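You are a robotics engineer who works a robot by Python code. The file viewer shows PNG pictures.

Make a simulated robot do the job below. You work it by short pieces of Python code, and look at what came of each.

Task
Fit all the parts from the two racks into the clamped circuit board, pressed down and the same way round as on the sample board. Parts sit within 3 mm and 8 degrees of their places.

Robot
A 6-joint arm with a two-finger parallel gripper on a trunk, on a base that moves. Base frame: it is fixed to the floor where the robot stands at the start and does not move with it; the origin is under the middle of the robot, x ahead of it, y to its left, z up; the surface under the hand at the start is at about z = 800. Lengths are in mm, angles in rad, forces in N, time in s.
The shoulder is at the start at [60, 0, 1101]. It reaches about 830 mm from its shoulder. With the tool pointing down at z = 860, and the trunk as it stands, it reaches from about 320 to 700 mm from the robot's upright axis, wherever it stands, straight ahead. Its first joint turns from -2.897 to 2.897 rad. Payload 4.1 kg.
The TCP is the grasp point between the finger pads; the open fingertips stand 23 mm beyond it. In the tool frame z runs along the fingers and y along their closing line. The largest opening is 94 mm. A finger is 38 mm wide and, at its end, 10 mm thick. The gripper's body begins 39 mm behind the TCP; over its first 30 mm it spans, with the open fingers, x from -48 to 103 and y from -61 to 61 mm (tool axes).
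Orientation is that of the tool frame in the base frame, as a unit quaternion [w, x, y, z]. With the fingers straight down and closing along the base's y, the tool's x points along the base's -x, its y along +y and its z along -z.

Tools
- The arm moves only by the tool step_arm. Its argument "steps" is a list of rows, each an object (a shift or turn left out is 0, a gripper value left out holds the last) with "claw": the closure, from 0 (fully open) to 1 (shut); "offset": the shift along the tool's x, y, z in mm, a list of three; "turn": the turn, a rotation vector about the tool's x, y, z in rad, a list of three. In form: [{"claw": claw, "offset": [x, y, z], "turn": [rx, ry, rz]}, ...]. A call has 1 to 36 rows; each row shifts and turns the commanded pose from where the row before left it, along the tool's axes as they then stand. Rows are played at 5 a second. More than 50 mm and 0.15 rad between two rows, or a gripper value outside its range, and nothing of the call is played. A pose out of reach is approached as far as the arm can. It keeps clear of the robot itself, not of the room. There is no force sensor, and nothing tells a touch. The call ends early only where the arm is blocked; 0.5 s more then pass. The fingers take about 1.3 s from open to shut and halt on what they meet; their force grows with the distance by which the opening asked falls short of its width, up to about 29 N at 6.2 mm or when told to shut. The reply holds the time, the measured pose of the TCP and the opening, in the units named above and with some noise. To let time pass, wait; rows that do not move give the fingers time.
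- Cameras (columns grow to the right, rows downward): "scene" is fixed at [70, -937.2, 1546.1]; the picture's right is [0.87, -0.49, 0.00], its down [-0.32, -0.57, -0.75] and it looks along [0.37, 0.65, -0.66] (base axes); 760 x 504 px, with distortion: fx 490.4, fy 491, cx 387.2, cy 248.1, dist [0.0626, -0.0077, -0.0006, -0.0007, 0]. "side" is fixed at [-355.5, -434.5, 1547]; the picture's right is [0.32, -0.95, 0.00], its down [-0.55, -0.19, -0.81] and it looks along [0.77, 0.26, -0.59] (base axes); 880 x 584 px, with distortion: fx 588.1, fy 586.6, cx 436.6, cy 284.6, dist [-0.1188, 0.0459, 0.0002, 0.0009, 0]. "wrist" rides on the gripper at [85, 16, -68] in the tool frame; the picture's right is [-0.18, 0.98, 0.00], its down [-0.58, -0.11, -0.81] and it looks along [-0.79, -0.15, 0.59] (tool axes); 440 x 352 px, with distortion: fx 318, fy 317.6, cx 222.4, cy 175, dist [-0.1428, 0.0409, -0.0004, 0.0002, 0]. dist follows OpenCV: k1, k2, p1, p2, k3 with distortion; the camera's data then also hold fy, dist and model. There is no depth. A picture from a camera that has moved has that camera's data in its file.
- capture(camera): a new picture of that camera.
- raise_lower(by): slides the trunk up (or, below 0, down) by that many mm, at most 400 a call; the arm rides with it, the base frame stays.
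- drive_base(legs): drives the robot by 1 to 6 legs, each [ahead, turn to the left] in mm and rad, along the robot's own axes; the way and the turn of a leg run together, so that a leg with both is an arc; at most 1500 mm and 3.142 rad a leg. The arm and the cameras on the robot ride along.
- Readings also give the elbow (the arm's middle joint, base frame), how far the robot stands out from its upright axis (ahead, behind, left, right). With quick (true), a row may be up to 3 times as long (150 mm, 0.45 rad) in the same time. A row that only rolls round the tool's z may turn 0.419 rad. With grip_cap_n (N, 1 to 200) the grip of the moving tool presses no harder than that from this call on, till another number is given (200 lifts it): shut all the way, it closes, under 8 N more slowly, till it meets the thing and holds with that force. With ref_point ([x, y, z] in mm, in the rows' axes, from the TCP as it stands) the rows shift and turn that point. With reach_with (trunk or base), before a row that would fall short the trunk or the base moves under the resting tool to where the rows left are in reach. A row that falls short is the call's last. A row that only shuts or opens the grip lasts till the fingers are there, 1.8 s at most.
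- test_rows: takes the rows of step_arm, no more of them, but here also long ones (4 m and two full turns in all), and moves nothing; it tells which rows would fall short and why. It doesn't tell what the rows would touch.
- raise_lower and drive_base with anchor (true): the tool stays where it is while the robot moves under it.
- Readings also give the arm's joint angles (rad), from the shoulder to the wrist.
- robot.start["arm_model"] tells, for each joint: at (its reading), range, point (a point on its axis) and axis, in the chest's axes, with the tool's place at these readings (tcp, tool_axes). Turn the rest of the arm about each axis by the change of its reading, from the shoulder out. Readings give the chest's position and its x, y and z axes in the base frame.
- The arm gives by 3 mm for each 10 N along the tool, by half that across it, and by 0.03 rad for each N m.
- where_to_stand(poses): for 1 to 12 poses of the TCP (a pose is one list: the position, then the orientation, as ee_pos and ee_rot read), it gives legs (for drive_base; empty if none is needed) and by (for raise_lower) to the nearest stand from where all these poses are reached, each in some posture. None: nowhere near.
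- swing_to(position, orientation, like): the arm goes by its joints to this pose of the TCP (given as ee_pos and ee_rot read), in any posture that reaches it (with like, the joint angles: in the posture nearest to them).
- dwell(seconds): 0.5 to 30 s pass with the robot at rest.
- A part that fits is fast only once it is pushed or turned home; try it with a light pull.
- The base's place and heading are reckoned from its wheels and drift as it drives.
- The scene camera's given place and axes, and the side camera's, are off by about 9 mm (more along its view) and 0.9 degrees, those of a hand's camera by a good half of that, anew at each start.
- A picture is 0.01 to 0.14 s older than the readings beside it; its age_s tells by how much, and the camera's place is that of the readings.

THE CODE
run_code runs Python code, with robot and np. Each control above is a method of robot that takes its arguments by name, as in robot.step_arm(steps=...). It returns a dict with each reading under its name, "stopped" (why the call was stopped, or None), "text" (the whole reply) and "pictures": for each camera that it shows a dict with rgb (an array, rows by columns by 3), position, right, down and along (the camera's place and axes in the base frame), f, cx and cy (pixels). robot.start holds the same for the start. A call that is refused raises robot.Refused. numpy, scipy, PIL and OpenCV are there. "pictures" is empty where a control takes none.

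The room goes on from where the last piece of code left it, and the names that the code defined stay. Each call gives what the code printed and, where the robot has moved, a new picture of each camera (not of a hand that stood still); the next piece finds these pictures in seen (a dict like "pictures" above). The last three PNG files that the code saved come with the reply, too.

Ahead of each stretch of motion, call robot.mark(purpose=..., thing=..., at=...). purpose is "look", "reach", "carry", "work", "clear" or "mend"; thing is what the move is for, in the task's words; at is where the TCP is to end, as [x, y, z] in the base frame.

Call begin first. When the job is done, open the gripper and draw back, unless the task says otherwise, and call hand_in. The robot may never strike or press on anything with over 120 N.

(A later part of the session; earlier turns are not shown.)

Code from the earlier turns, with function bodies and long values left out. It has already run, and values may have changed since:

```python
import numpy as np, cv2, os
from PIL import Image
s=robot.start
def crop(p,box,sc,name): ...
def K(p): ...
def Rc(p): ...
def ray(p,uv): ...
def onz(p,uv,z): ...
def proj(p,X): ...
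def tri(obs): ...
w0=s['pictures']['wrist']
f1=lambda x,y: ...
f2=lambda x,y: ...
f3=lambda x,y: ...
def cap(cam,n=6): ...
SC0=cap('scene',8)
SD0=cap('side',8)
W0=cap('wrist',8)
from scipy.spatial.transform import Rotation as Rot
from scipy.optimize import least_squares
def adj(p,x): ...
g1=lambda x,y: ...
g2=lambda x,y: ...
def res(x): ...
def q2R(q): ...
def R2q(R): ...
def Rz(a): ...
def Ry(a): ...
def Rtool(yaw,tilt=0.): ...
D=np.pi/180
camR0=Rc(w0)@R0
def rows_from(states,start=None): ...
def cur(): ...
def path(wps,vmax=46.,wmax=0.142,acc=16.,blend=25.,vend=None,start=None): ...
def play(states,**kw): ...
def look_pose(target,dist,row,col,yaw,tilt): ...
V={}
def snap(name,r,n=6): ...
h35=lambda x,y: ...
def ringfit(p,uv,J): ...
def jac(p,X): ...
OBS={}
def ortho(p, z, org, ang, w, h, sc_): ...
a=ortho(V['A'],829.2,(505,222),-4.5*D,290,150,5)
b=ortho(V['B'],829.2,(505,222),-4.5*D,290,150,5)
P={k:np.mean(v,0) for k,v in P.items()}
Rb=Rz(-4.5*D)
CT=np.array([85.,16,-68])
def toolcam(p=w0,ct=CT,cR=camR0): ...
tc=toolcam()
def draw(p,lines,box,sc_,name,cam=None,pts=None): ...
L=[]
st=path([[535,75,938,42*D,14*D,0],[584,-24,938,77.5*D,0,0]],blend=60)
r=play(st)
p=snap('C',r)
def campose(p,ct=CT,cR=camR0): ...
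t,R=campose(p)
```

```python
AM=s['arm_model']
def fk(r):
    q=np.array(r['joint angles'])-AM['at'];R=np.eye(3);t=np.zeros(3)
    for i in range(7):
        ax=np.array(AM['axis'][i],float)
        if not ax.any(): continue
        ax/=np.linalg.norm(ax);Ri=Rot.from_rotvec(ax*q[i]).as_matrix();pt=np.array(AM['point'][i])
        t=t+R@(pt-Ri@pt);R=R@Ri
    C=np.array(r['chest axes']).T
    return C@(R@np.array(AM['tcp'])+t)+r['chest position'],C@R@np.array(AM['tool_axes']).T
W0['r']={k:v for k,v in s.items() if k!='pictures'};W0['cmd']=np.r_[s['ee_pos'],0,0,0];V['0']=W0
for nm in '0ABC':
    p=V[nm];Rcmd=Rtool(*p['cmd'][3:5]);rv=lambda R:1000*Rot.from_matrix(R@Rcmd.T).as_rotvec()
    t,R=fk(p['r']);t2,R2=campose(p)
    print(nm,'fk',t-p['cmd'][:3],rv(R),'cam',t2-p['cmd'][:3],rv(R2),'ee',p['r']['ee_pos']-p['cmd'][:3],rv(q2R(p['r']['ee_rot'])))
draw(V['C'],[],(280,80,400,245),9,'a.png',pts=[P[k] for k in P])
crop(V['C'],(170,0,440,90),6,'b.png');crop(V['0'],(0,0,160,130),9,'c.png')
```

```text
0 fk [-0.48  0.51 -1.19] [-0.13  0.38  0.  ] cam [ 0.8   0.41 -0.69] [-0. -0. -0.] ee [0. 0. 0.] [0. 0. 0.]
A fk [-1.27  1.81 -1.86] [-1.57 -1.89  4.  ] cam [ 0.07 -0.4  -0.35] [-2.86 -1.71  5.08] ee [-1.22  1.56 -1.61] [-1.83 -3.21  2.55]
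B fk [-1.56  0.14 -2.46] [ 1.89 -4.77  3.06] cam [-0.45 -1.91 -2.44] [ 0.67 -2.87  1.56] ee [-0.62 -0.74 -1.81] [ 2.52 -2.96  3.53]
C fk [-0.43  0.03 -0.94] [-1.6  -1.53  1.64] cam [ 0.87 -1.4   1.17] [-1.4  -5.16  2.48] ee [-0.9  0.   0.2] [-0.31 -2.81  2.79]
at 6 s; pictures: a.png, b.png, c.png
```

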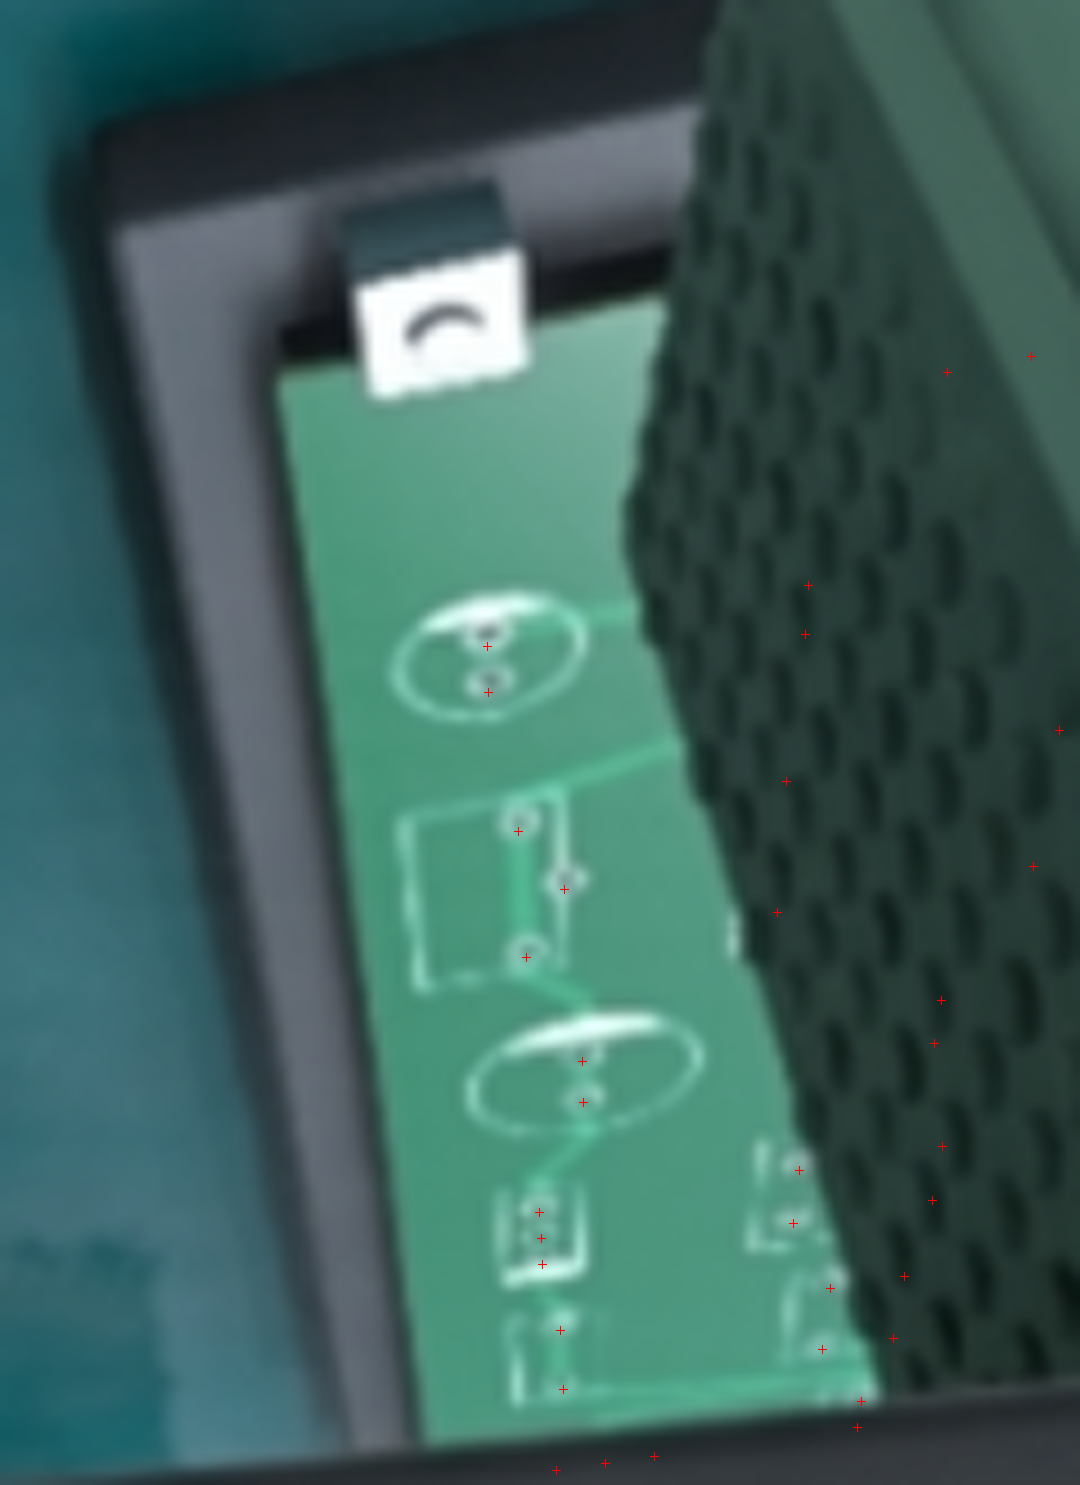

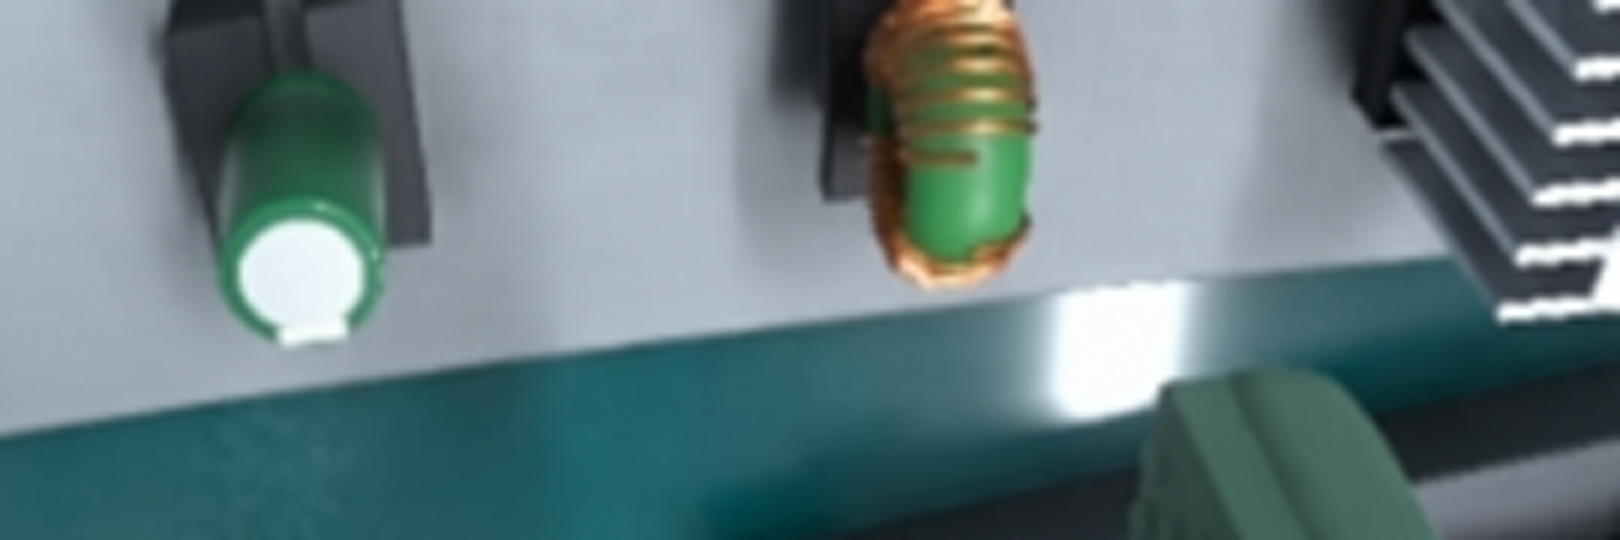

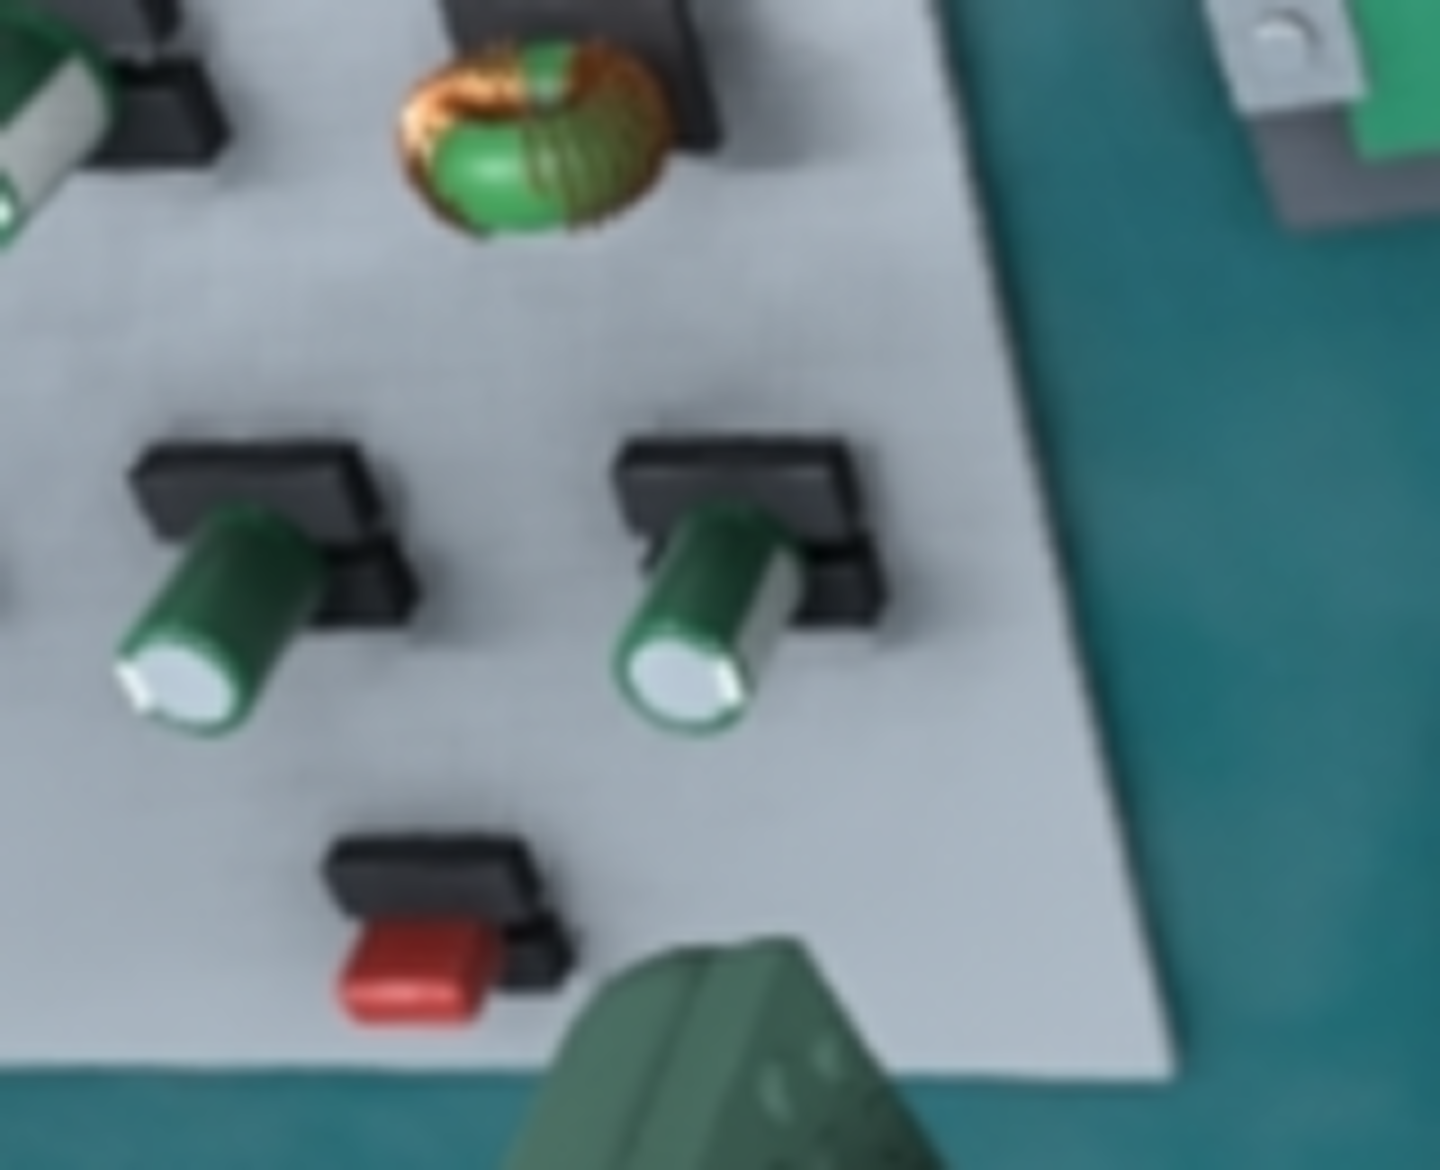

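```python
cr=lambda o,k:(lambda x,y:np.array([o[0]+(x+.5)/k-.5,o[1]+(y+.5)/k-.5]))
c9=cr((280,80),9);c0=cr((0,0),9);c6=cr((170,0),6);cs=cr((160,70),6)
OBS['C']={}
for k,v in {'gD0':(487,633),'gD1':(489,680),'hsB0':(519,821),'hsB1':(565,879),'hsB2':(527,950),'bkF0':(582,1052),'bkF1':(584,1094),'bridge0':(540,1204),'blueT2':(798,1162)}.items():
    OBS['C'][k]=c9(*v)
PTS={'0':{'g1top':c0(682,680),'r1d':c0(1177,1081),'bc':c0(1362,157),'g1rail':c0(838,467),'sw':cs(40,62),'sp':cs(90,178)},
     'C':{'g1top':c6(300,272),'r1d':h35(368,292),'bc':c9(278,380),'g1rail':c6(432,241),'sw':h35(722,433),'sp':h35(626,476)},
     'B':{'bc':h35(447,720),'r1a':h35(258,126)}}
del PTS['B']['r1a']
# board model: site centre + pin pattern
PAT={'gA':[(0,-3.75),(0,3.75)],'orange':[(-3.75,0),(3.75,0)],'hsA':[(0,-12.5),(-4.5,0),(0,12.5)],'red':[(0,-7.5),(0,7.5)],'white':[(-5,-7.5),(5,-7.5),(0,7.5)],'yN':[(0,-10),(0,10)],'disc':[(0,-3.75),(0,3.75)],
'yelT':[(-14,-12.5),(-14,12.5),(14,-12.5),(14,12.5)],'bkM':[(0,-5),(0,5)],'blueT':[(-9,-7.5),(-9,7.5),(9,-7.5),(9,7.5)],'tor':[(-5,-10),(-5,10),(5,-10),(5,10)],'fuse':[(0,-5),(0,5)],'bridge':[(0,-7.5),(0,0),(0,7.5)],'gray':[(-7.5,0),(0,0),(7.5,0)]}
for a,b in(('gB','gA'),('gC','gA'),('gD','gA'),('hsB','hsA'),('yF','yN'),('bkF','bkM')):PAT[a]=PAT[b]
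SITES=sorted(PAT);S0={k:np.mean([(Rb.T@(P[k+str(i)]-[505,222,829.2]))[:2]-PAT[k][i] for i in range(len(PAT[k]))],0) for k in SITES}
fl=cr((0,90),7);fr=cr((320,50),7)
FE=[(-1,'near',fl(610,118)),(-1,'near',fl(300,975)),(-1,'tip',fl(640,135)),(-1,'tip',fl(885,512)),(-1,'far',fl(892,570)),(-1,'far',fl(775,1150)),
    (1,'near',fr(320,115)),(1,'near',fr(720,1020)),(1,'tip',fr(298,130)),(1,'tip',fr(210,580)),(1,'far',fr(222,710)),(1,'far',fr(400,1280))]
def fproj(c):
    x=c[...,0]/c[...,2];y=c[...,1]/c[...,2];r2=x*x+y*y;k=w0['dist'];f=1+k[0]*r2+k[1]*r2*r2
    return np.stack([318.*(x*f+2*k[2]*x*y+k[3]*(r2+2*x*x))+222.4,317.6*(y*f+k[2]*(r2+2*y*y)+2*k[3]*x*y)+175.],-1)
rv2=lambda v:Rot.from_rotvec(v).as_matrix()
def orth(R): u,_,vt=np.linalg.svd(R);return u@vt
camR0=orth(camR0)
def meas(p):
    t1,R1_=fk(p['r']);R1_=orth(R1_);t2=np.array(p['r']['ee_pos']);R2_=q2R(p['r']['ee_rot'])
    t=.65*t1+.35*t2;R=rv2(.35*Rot.from_matrix(R2_@R1_.T).as_rotvec())@R1_
    return t,R
def nrm(uv): return cv2.undistortPointsIter(np.array(uv,float).reshape(-1,1,2),K(w0),np.array(w0['dist']),None,None,(3,50,1e-9)).reshape(-1,2)
CAL={}
def BA(views,sig={},st=.45,sr=.0011,fw=1.,verbose=True):
    names=sorted({k for v in views for k in PTS.get(v,{}) if sum(k in PTS.get(w,{}) for w in views)>1})
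    M={v:meas(V[v]) for v in views}
    X0=[tri([(V[v],PTS[v][k]) for v in views if k in PTS.get(v,{})])[0] for k in names]
    nv=len(views);i_s=15;i_v=i_s+2*len(SITES);i_p=i_v+6*nv
    x0=np.r_[np.zeros(6),505,222,829.2,-4.5*D,0,0,47,23,19,np.concatenate([S0[k] for k in SITES]),np.zeros(6*nv),np.ravel(X0)]
    fen=nrm([e[2] for e in FE])
    hk={v:(np.array([SITES.index(k[:-1]) for k in OBS.get(v,{})],int),np.array([PAT[k[:-1]][int(k[-1])] for k in OBS.get(v,{})]),np.array(list(OBS.get(v,{}).values()))) for v in views}
    def f(x,rep=False):
        ct=CT+x[:3];cR=camR0@rv2(x[3:6]).T;RB=Rz(x[9])@rv2([x[10],x[11],0]);Sx=x[i_s:i_v].reshape(-1,2);r=[x[:3]/3,x[3:6]/.006,x[10:12]/.001,[(x[12]-47.3)/.5,(x[13]-22.7)/.5,(x[14]-18.7)/.5]]
        S0a=np.array([S0[k] for k in SITES]);r.append((Sx-S0a).ravel()/1.5);r.append((Sx-S0a).mean(0)/.01);r.append([np.sum(S0a[:,0]*(Sx-S0a)[:,1]-S0a[:,1]*(Sx-S0a)[:,0])/3000])
        for j,v in enumerate(views):
            d=x[i_v+6*j:i_v+6*j+6];t=M[v][0]+d[:3];R=rv2(d[3:])@M[v][1];r+=[d[:3]/st,d[3:]/sr]
            pr=lambda X:fproj(((X-t)@R-ct)@cR.T)
            e1=e2=np.zeros(1)
            if len(hk[v][0]):
                B=Sx[hk[v][0]]+hk[v][1];e1=pr(np.c_[B,np.zeros(len(B))]@RB.T+x[6:9])-hk[v][2];r.append(e1.ravel()/sig.get(v,.15))
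            kk=[k for k in PTS.get(v,{}) if k in names]
            if kk:
                e2=pr(np.array([x[i_p+3*names.index(k):][:3] for k in kk]))-np.array([PTS[v][k] for k in kk]);r.append(e2.ravel()/.4)
            if rep:print(v,'d',d[:3],d[3:]*1000,'holes %.2f pts %.2f'%(e1.std(),e2.std()))
        fe=[]
        for (sg,kind,_),n in zip(FE,fen):
            dd=np.r_[n,1]@cR;Y=ct+dd*(sg*x[12]-ct[1])/dd[1]
            ax={'near':np.array([0,0,1.]),'far':np.array([0,0,1.]),'tip':np.array([1.,0,0])}[kind];pt={'near':[x[14],sg*x[12],0],'far':[-x[14],sg*x[12],0],'tip':[0,sg*x[12],x[13]]}[kind]
            nn=np.cross(ax,dd);fe.append(nn@(pt-ct)/np.linalg.norm(nn))
        r.append(np.array(fe)/.4*fw)
        if rep:print('finger',np.array(fe))
        return np.concatenate(r)
    o=least_squares(f,x0,x_scale='jac',loss='soft_l1',f_scale=2.5);x=o.x
    sd_=np.sqrt(np.diag(np.linalg.inv(o.jac.T@o.jac)))
    if verbose:
        f(x,True);print('cost',o.cost,'n',len(o.fun)-len(x));print('cam',x[:3],x[3:6]*1000,'+-',sd_[:3],sd_[3:6]*1000);print('board',x[6:9],x[9]/D,x[10:12]*1000,'+-',sd_[6:9],'finger',x[12:15])
    CAL.update(ct=CT+x[:3],cR=camR0@rv2(x[3:6]).T,Bt=x[6:9].copy(),BR=Rz(x[9])@rv2([x[10],x[11],0]),Ba=x[9],S={k:x[i_s+2*i:i_s+2*i+2].copy() for i,k in enumerate(SITES)},X={k:x[i_p+3*i:i_p+3*i+3].copy() for i,k in enumerate(names)},
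       pose={v:(M[v][0]+x[i_v+6*j:][:3],rv2(x[i_v+6*j+3:][:3])@M[v][1]) for j,v in enumerate(views)})
    if verbose:print(CAL['X'])
BA(list('0ABC'),{'C':.3},fw=0.01);BA(list('0ABC'),{'C':.3})
```

```text
0 d [ 0.04  0.07 -0.1 ] [0.1  0.16 0.05] holes 0.00 pts 0.16
A d [ 0.35 -0.18  0.08] [0.05 0.18 0.21] holes 0.03 pts 0.00
B d [-0.5   0.11 -0.27] [-0.04  0.21 -0.09] holes 0.04 pts 0.02
C d [ 0.08 -0.01  0.29] [ 0.5  -0.19  0.01] holes 0.11 pts 0.10
finger [-0.93 -0.88 -1.85 -2.02 -1.19 -1.    0.65  0.4   0.89  0.59 -0.02  0.27]
cost 8.640591540284733 n 167
cam [-1.08 -2.85  1.83] [ 0.11  1.11 -5.31] +- [0.74 0.93 1.48] [1.84 1.73 3.2 ]
board [504.35 221.88 825.71] -4.246626409702657 [-0.22 -0.23] +- [0.66 0.8  1.47] finger [47.3 22.7 18.7]
{'bc': array([555.69,  82.28, 825.8 ]), 'g1rail': array([583.87,   3.6 , 813.47]), 'g1top': array([592.04, -13.07, 840.13]), 'r1d': array([694.21,   0.01, 806.1 ]), 'sp': array([667.29,  70.42, 811.22]), 'sw': array([639.7 ,  68.38, 808.6 ])}
0 d [-0.25  0.03 -0.21] [ 0.11  0.58 -0.16] holes 0.00 pts 0.14
A d [ 0.45 -0.15  0.11] [0.   0.05 0.23] holes 0.03 pts 0.00
B d [-0.33  0.12 -0.23] [-0.09  0.09  0.02] holes 0.04 pts 0.02
C d [0.15 0.   0.35] [ 0.62 -0.21  0.09] holes 0.11 pts 0.10
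finger [ 0.07  0.13 -0.05 -0.19 -0.19  0.02  0.34  0.08  0.1  -0.19 -0.23  0.05]
cost 10.945122544777776 n 167
cam [-1.58 -2.48  3.52] [ 0.21  1.71 -5.78] +- [0.58 0.28 0.8 ] [1.59 1.58 2.21]
board [504.   222.25 823.99] -4.216312779089779 [-0.26 -0.14] +- [0.45 0.34 0.88] finger [47.8  22.54 18.73]
{'bc': array([555.44,  82.7 , 824.12]), 'g1rail': array([583.65,   4.08, 811.8 ]), 'g1top': array([591.84, -12.55, 838.44]), 'r1d': array([693.97,   0.55, 804.4 ]), 'sp': array([666.99,  70.91, 809.55]), 'sw': array([639.41,  68.85, 806.94])}
at 6 s; pictures: none, as the robot has not moved
```

```python
def ccam(nm):
    p=V[nm];t,R=CAL['pose'][nm] if nm in CAL['pose'] else meas(p)
    q=dict(p);q['position']=t+R@CAL['ct'];q['right'],q['down'],q['along']=CAL['cR']@R.T;return q
def circ(c,r,z,n=48):
    a=np.linspace(0,2*np.pi,n+1);return np.c_[c[0]+r*np.cos(a),c[1]+r*np.sin(a),np.full(n+1,z)]
def boxl(c,ang,x0,x1,y0,y1,z0,z1,col=(255,0,0)):
    R=Rz(ang);f=lambda pts:np.array(pts,float)@R.T+[c[0],c[1],0]
    ring=lambda z:f([[x0,y0,z],[x1,y0,z],[x1,y1,z],[x0,y1,z],[x0,y0,z]])
    return [(ring(z0),col),(ring(z1),col)]+[(f([[x,y,z0],[x,y,z1]]),col) for x in(x0,x1) for y in(y0,y1)]
cC=ccam('C');c00=ccam('0')
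e=onz(cC,[h35(368,292),h35(1400,156)],804.4);print(e,np.arctan2(*(e[0]-e[1])[1::-1])/D)
e=onz(c00,[c0(1177,1081),c0(925,0)],804.4);print(e,np.arctan2(*(e[0]-e[1])[1::-1])/D)
e=onz(cC,[c6(282,347),c6(349,337),c6(277,325),c6(347,318)],838.4);print(e,np.arctan2(*(e[0]-e[1])[1::-1])/D)
g=CAL['X']['g1top']
L=[(circ(g,8,838),(255,0,0)),(circ(g,8,812),(255,0,0))]+boxl(g,-12.7*D,-12,-1.5,-14,14,804.4,812,(255,255,0))+boxl(g,-12.7*D,1.5,12,-14,14,804.4,812,(255,255,0))
draw(cC,L,(185,0,260,70),14,'a.png');draw(c00,L,(55,40,110,90),16,'b.png')
```

```text
[[694.04   0.58 804.4 ]
 [481.53  50.27 804.4 ]] -13.161012738716915
[[693.73   0.6  804.4 ]
 [536.66  36.13 804.4 ]] -12.74462987911667
[[596.73  -5.59 838.4 ]
 [590.26  -4.13 838.4 ]
 [596.19  -8.05 838.4 ]
 [589.65  -6.17 838.4 ]] -12.750872454723885
at 6 s; pictures: a.png, b.png
```

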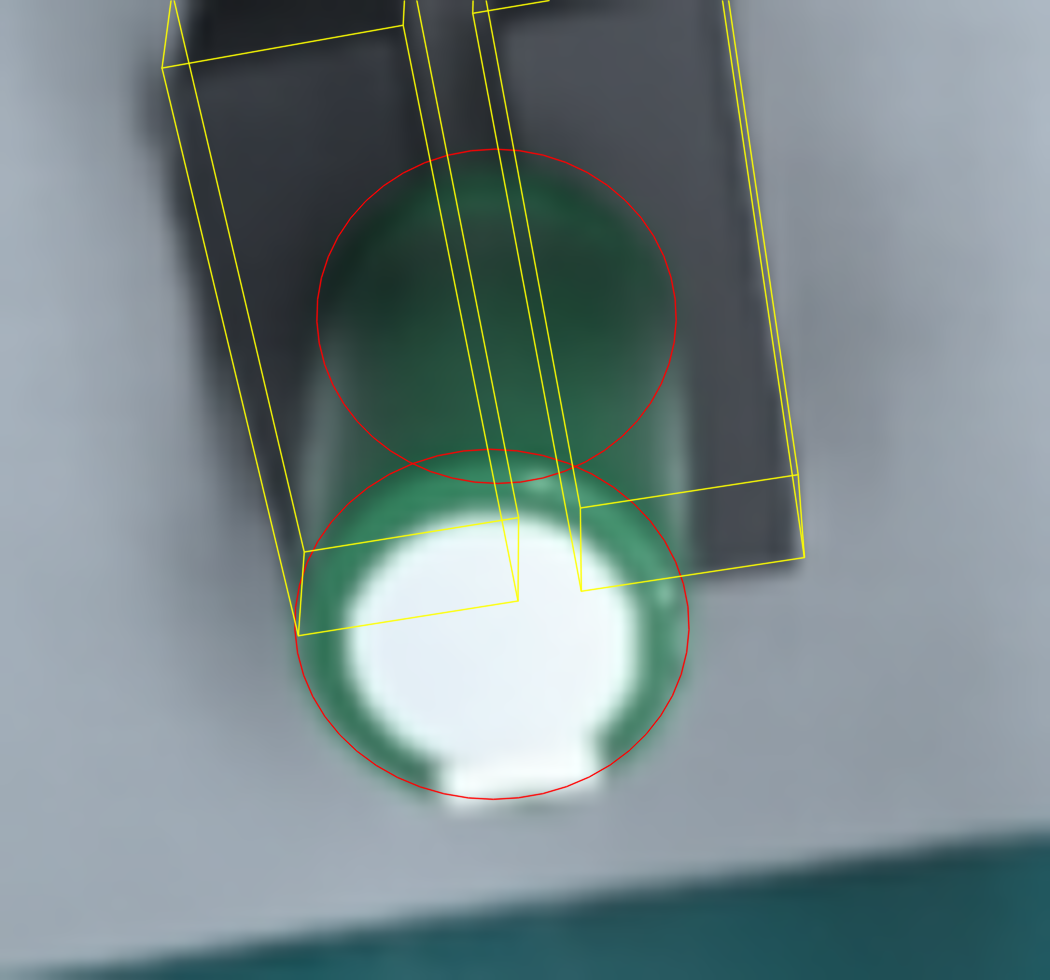

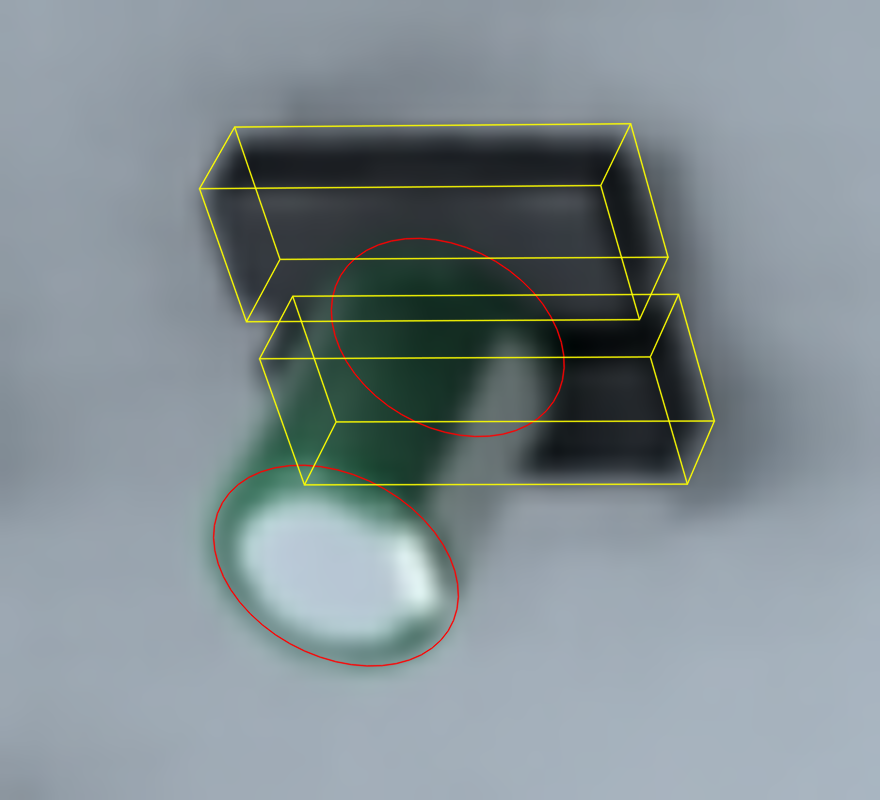

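```python
cl=lambda gap:1-gap/94.
RK1=-12.8*D
tg=np.array([592.3,-12.45,847.3])
st=path([np.r_[tg+[0,0,32],RK1+90*D,0,cl(28)],np.r_[tg,RK1+90*D,0,cl(28)]],vend=6,blend=15);st[:,5]=cl(28);print(st[:,:3])
r=play(st)
p=snap('g1a',r);c=ccam('g1a');print(meas(p)[0])
L=[(circ(g,8,838),(255,0,0)),(circ(g,8,813),(255,0,0))]+boxl(g,RK1,-11.5,-2,-14,14,804.4,812.5,(255,255,0))+boxl(g,RK1,2,11.5,-14,14,804.4,812.5,(255,255,0))
draw(c,L,(140,40,320,200),7,'a.png')
```

```text
[[585.44 -22.   927.84]
 [588.81 -17.3  903.95]
 [591.62 -13.4  881.38]
 [592.3  -12.45 864.06]
 [592.3  -12.45 852.55]
 [592.3  -12.45 847.3 ]]
t 8.0 rows 6 pos [592.6, -12.1, 845.1] err [ 0.3   0.35 -2.2 ] roterr(mrad) [-2.81  0.32 -1.97] gap 28.3 stopped None
[591.7  -12.82 845.3 ]
at 8 s; pictures: scene, wrist, side, a.png
```

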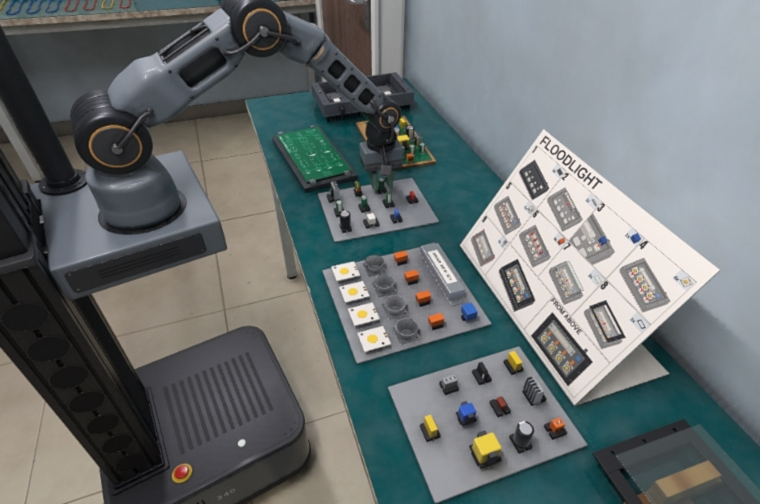

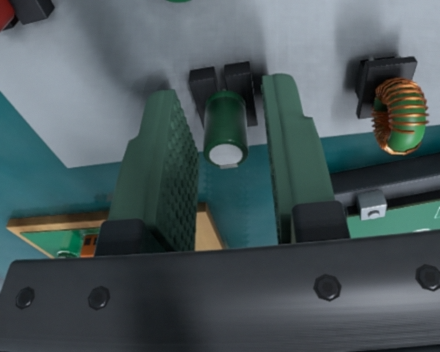

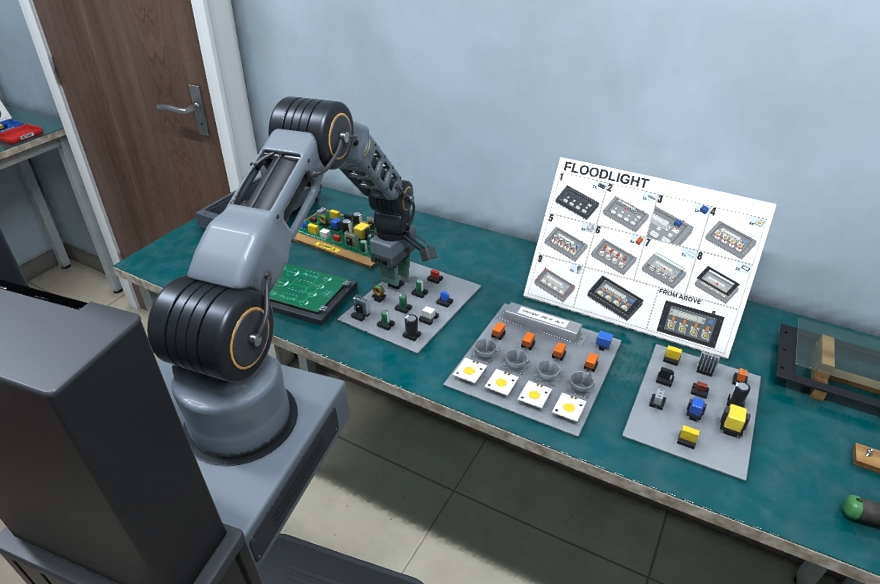

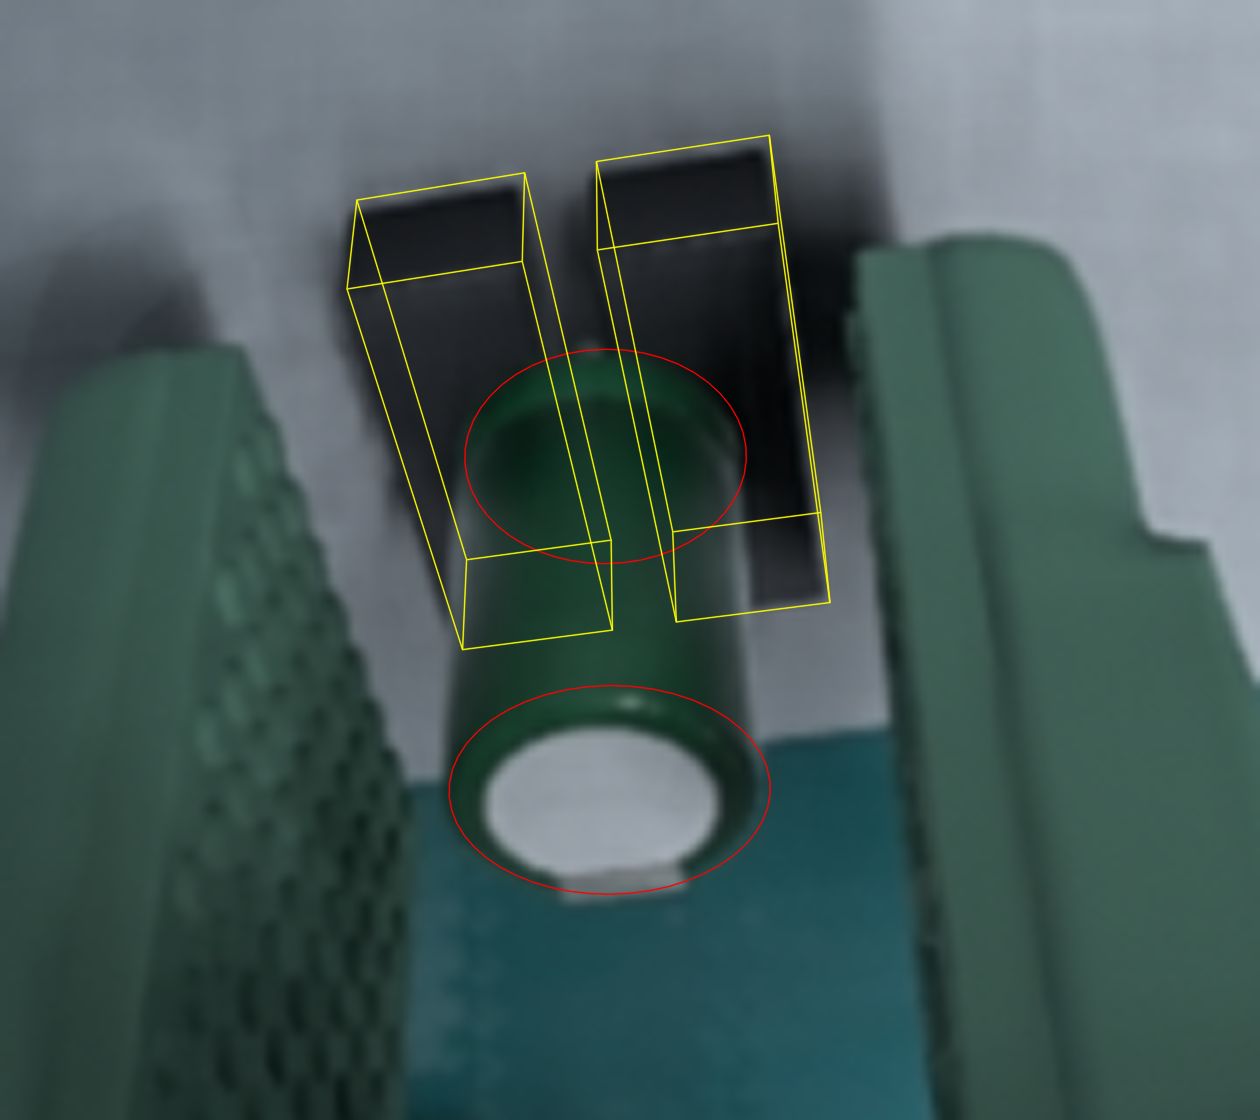

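```python
def grip(claw,**kw):
    st=cur();st[5]=claw;return play([st],**kw)
r=grip(1.)
p=snap('g1b',r);c=ccam('g1b');print(meas(p)[0])
draw(c,L,(140,40,320,200),7,'a.png')
```

```text
t 8.7 rows 1 pos [592.6, -12.1, 845.1] err [ 0.3   0.35 -2.2 ] roterr(mrad) [-2.81  0.32 -1.97] gap 14.6 stopped None
[592.03 -12.49 845.99]
at 9 s; pictures: scene, wrist, side, a.png
```

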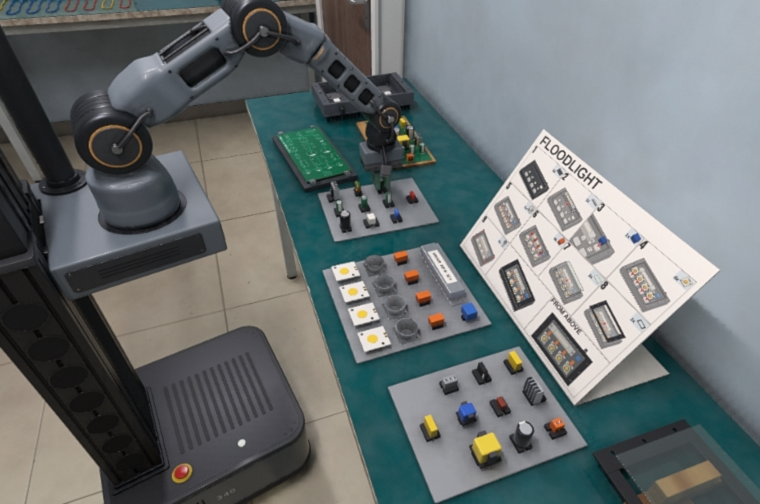

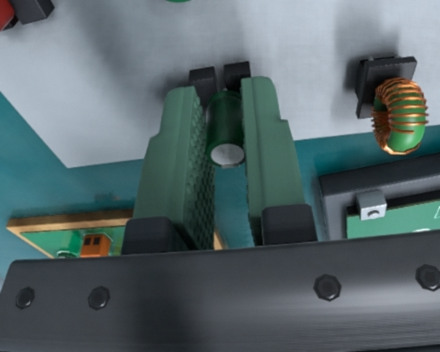

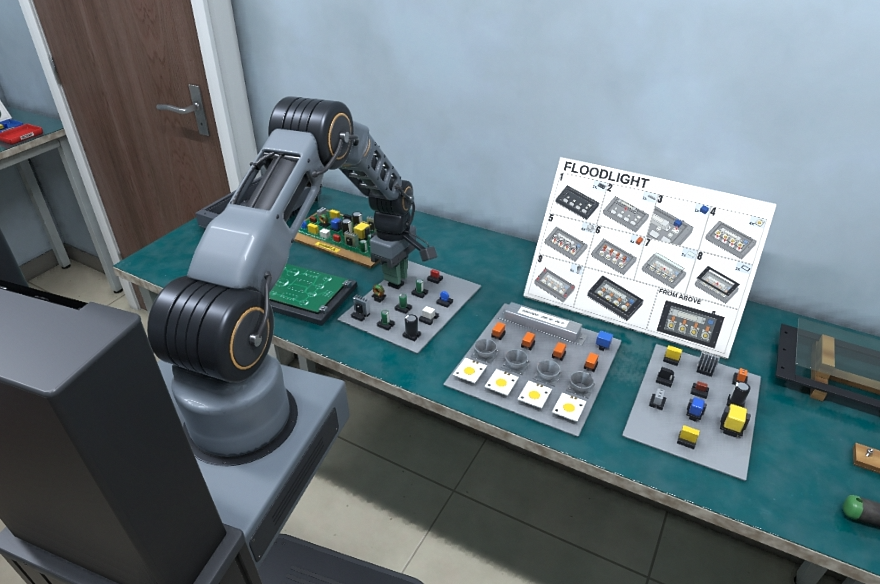

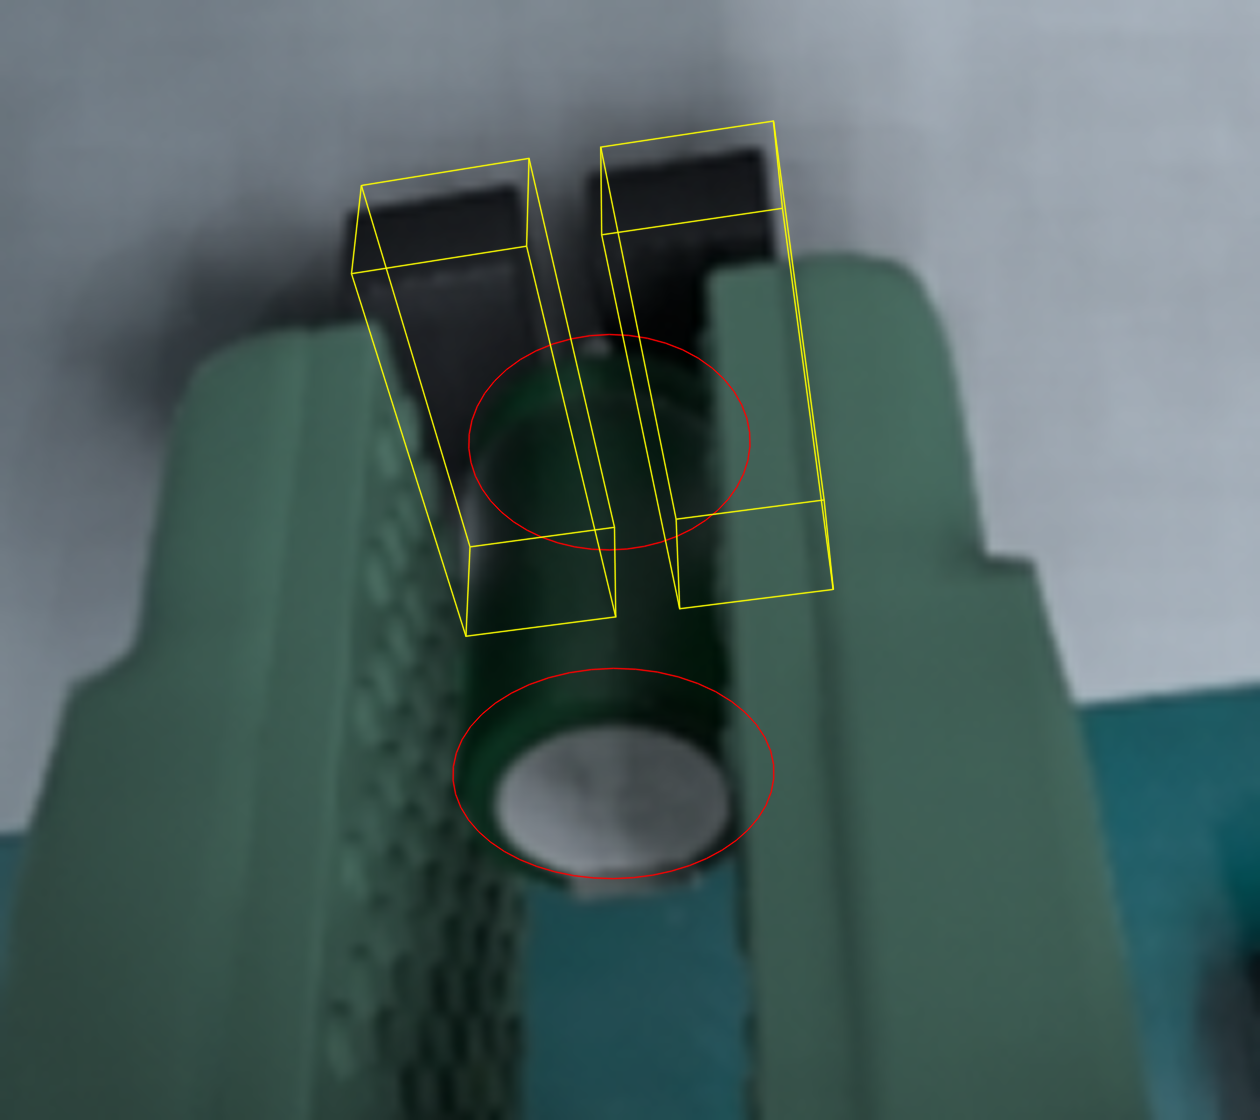

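```python
def site(k,z=0): return CAL['Bt']+CAL['BR']@np.r_[CAL['S'][k],z]
def holes(k): return np.array([CAL['Bt']+CAL['BR']@np.r_[CAL['S'][k]+q,0] for q in PAT[k]])
sg=site('gD');print(sg)
yaw=CAL['Ba']-90*D
robot.mark(purpose='carry',thing='green capacitor',at=[float(sg[0]),float(sg[1]),857.])
c_=cur()
st=path([c_+[0,0,45,0,0,0],np.r_[sg[:2],898,yaw,0,1],np.r_[sg[:2],874,yaw,0,1]],blend=22,vend=8);print(len(st))
r=play(st)
p=snap('g1c',r);c=ccam('g1c');print(meas(p)[0])
allh=np.concatenate([holes(k) for k in SITES])
draw(c,[],(0,0,440,250),3.5,'a.png',pts=allh[np.linalg.norm(allh-sg,axis=1)<120])
draw(c,[],(170,20,290,180),8,'b.png',pts=holes('gD'))
```

```text
[542.84 127.99 824.02]
26
t 14.4 rows 26 pos [543.5, 128.1, 874.5] err [0.66 0.11 0.5 ] roterr(mrad) [ 0.    0.   -1.39] gap 14.6 stopped None
[543.06 127.66 874.55]
at 14 s; pictures: scene, wrist, side, a.png, b.png
```

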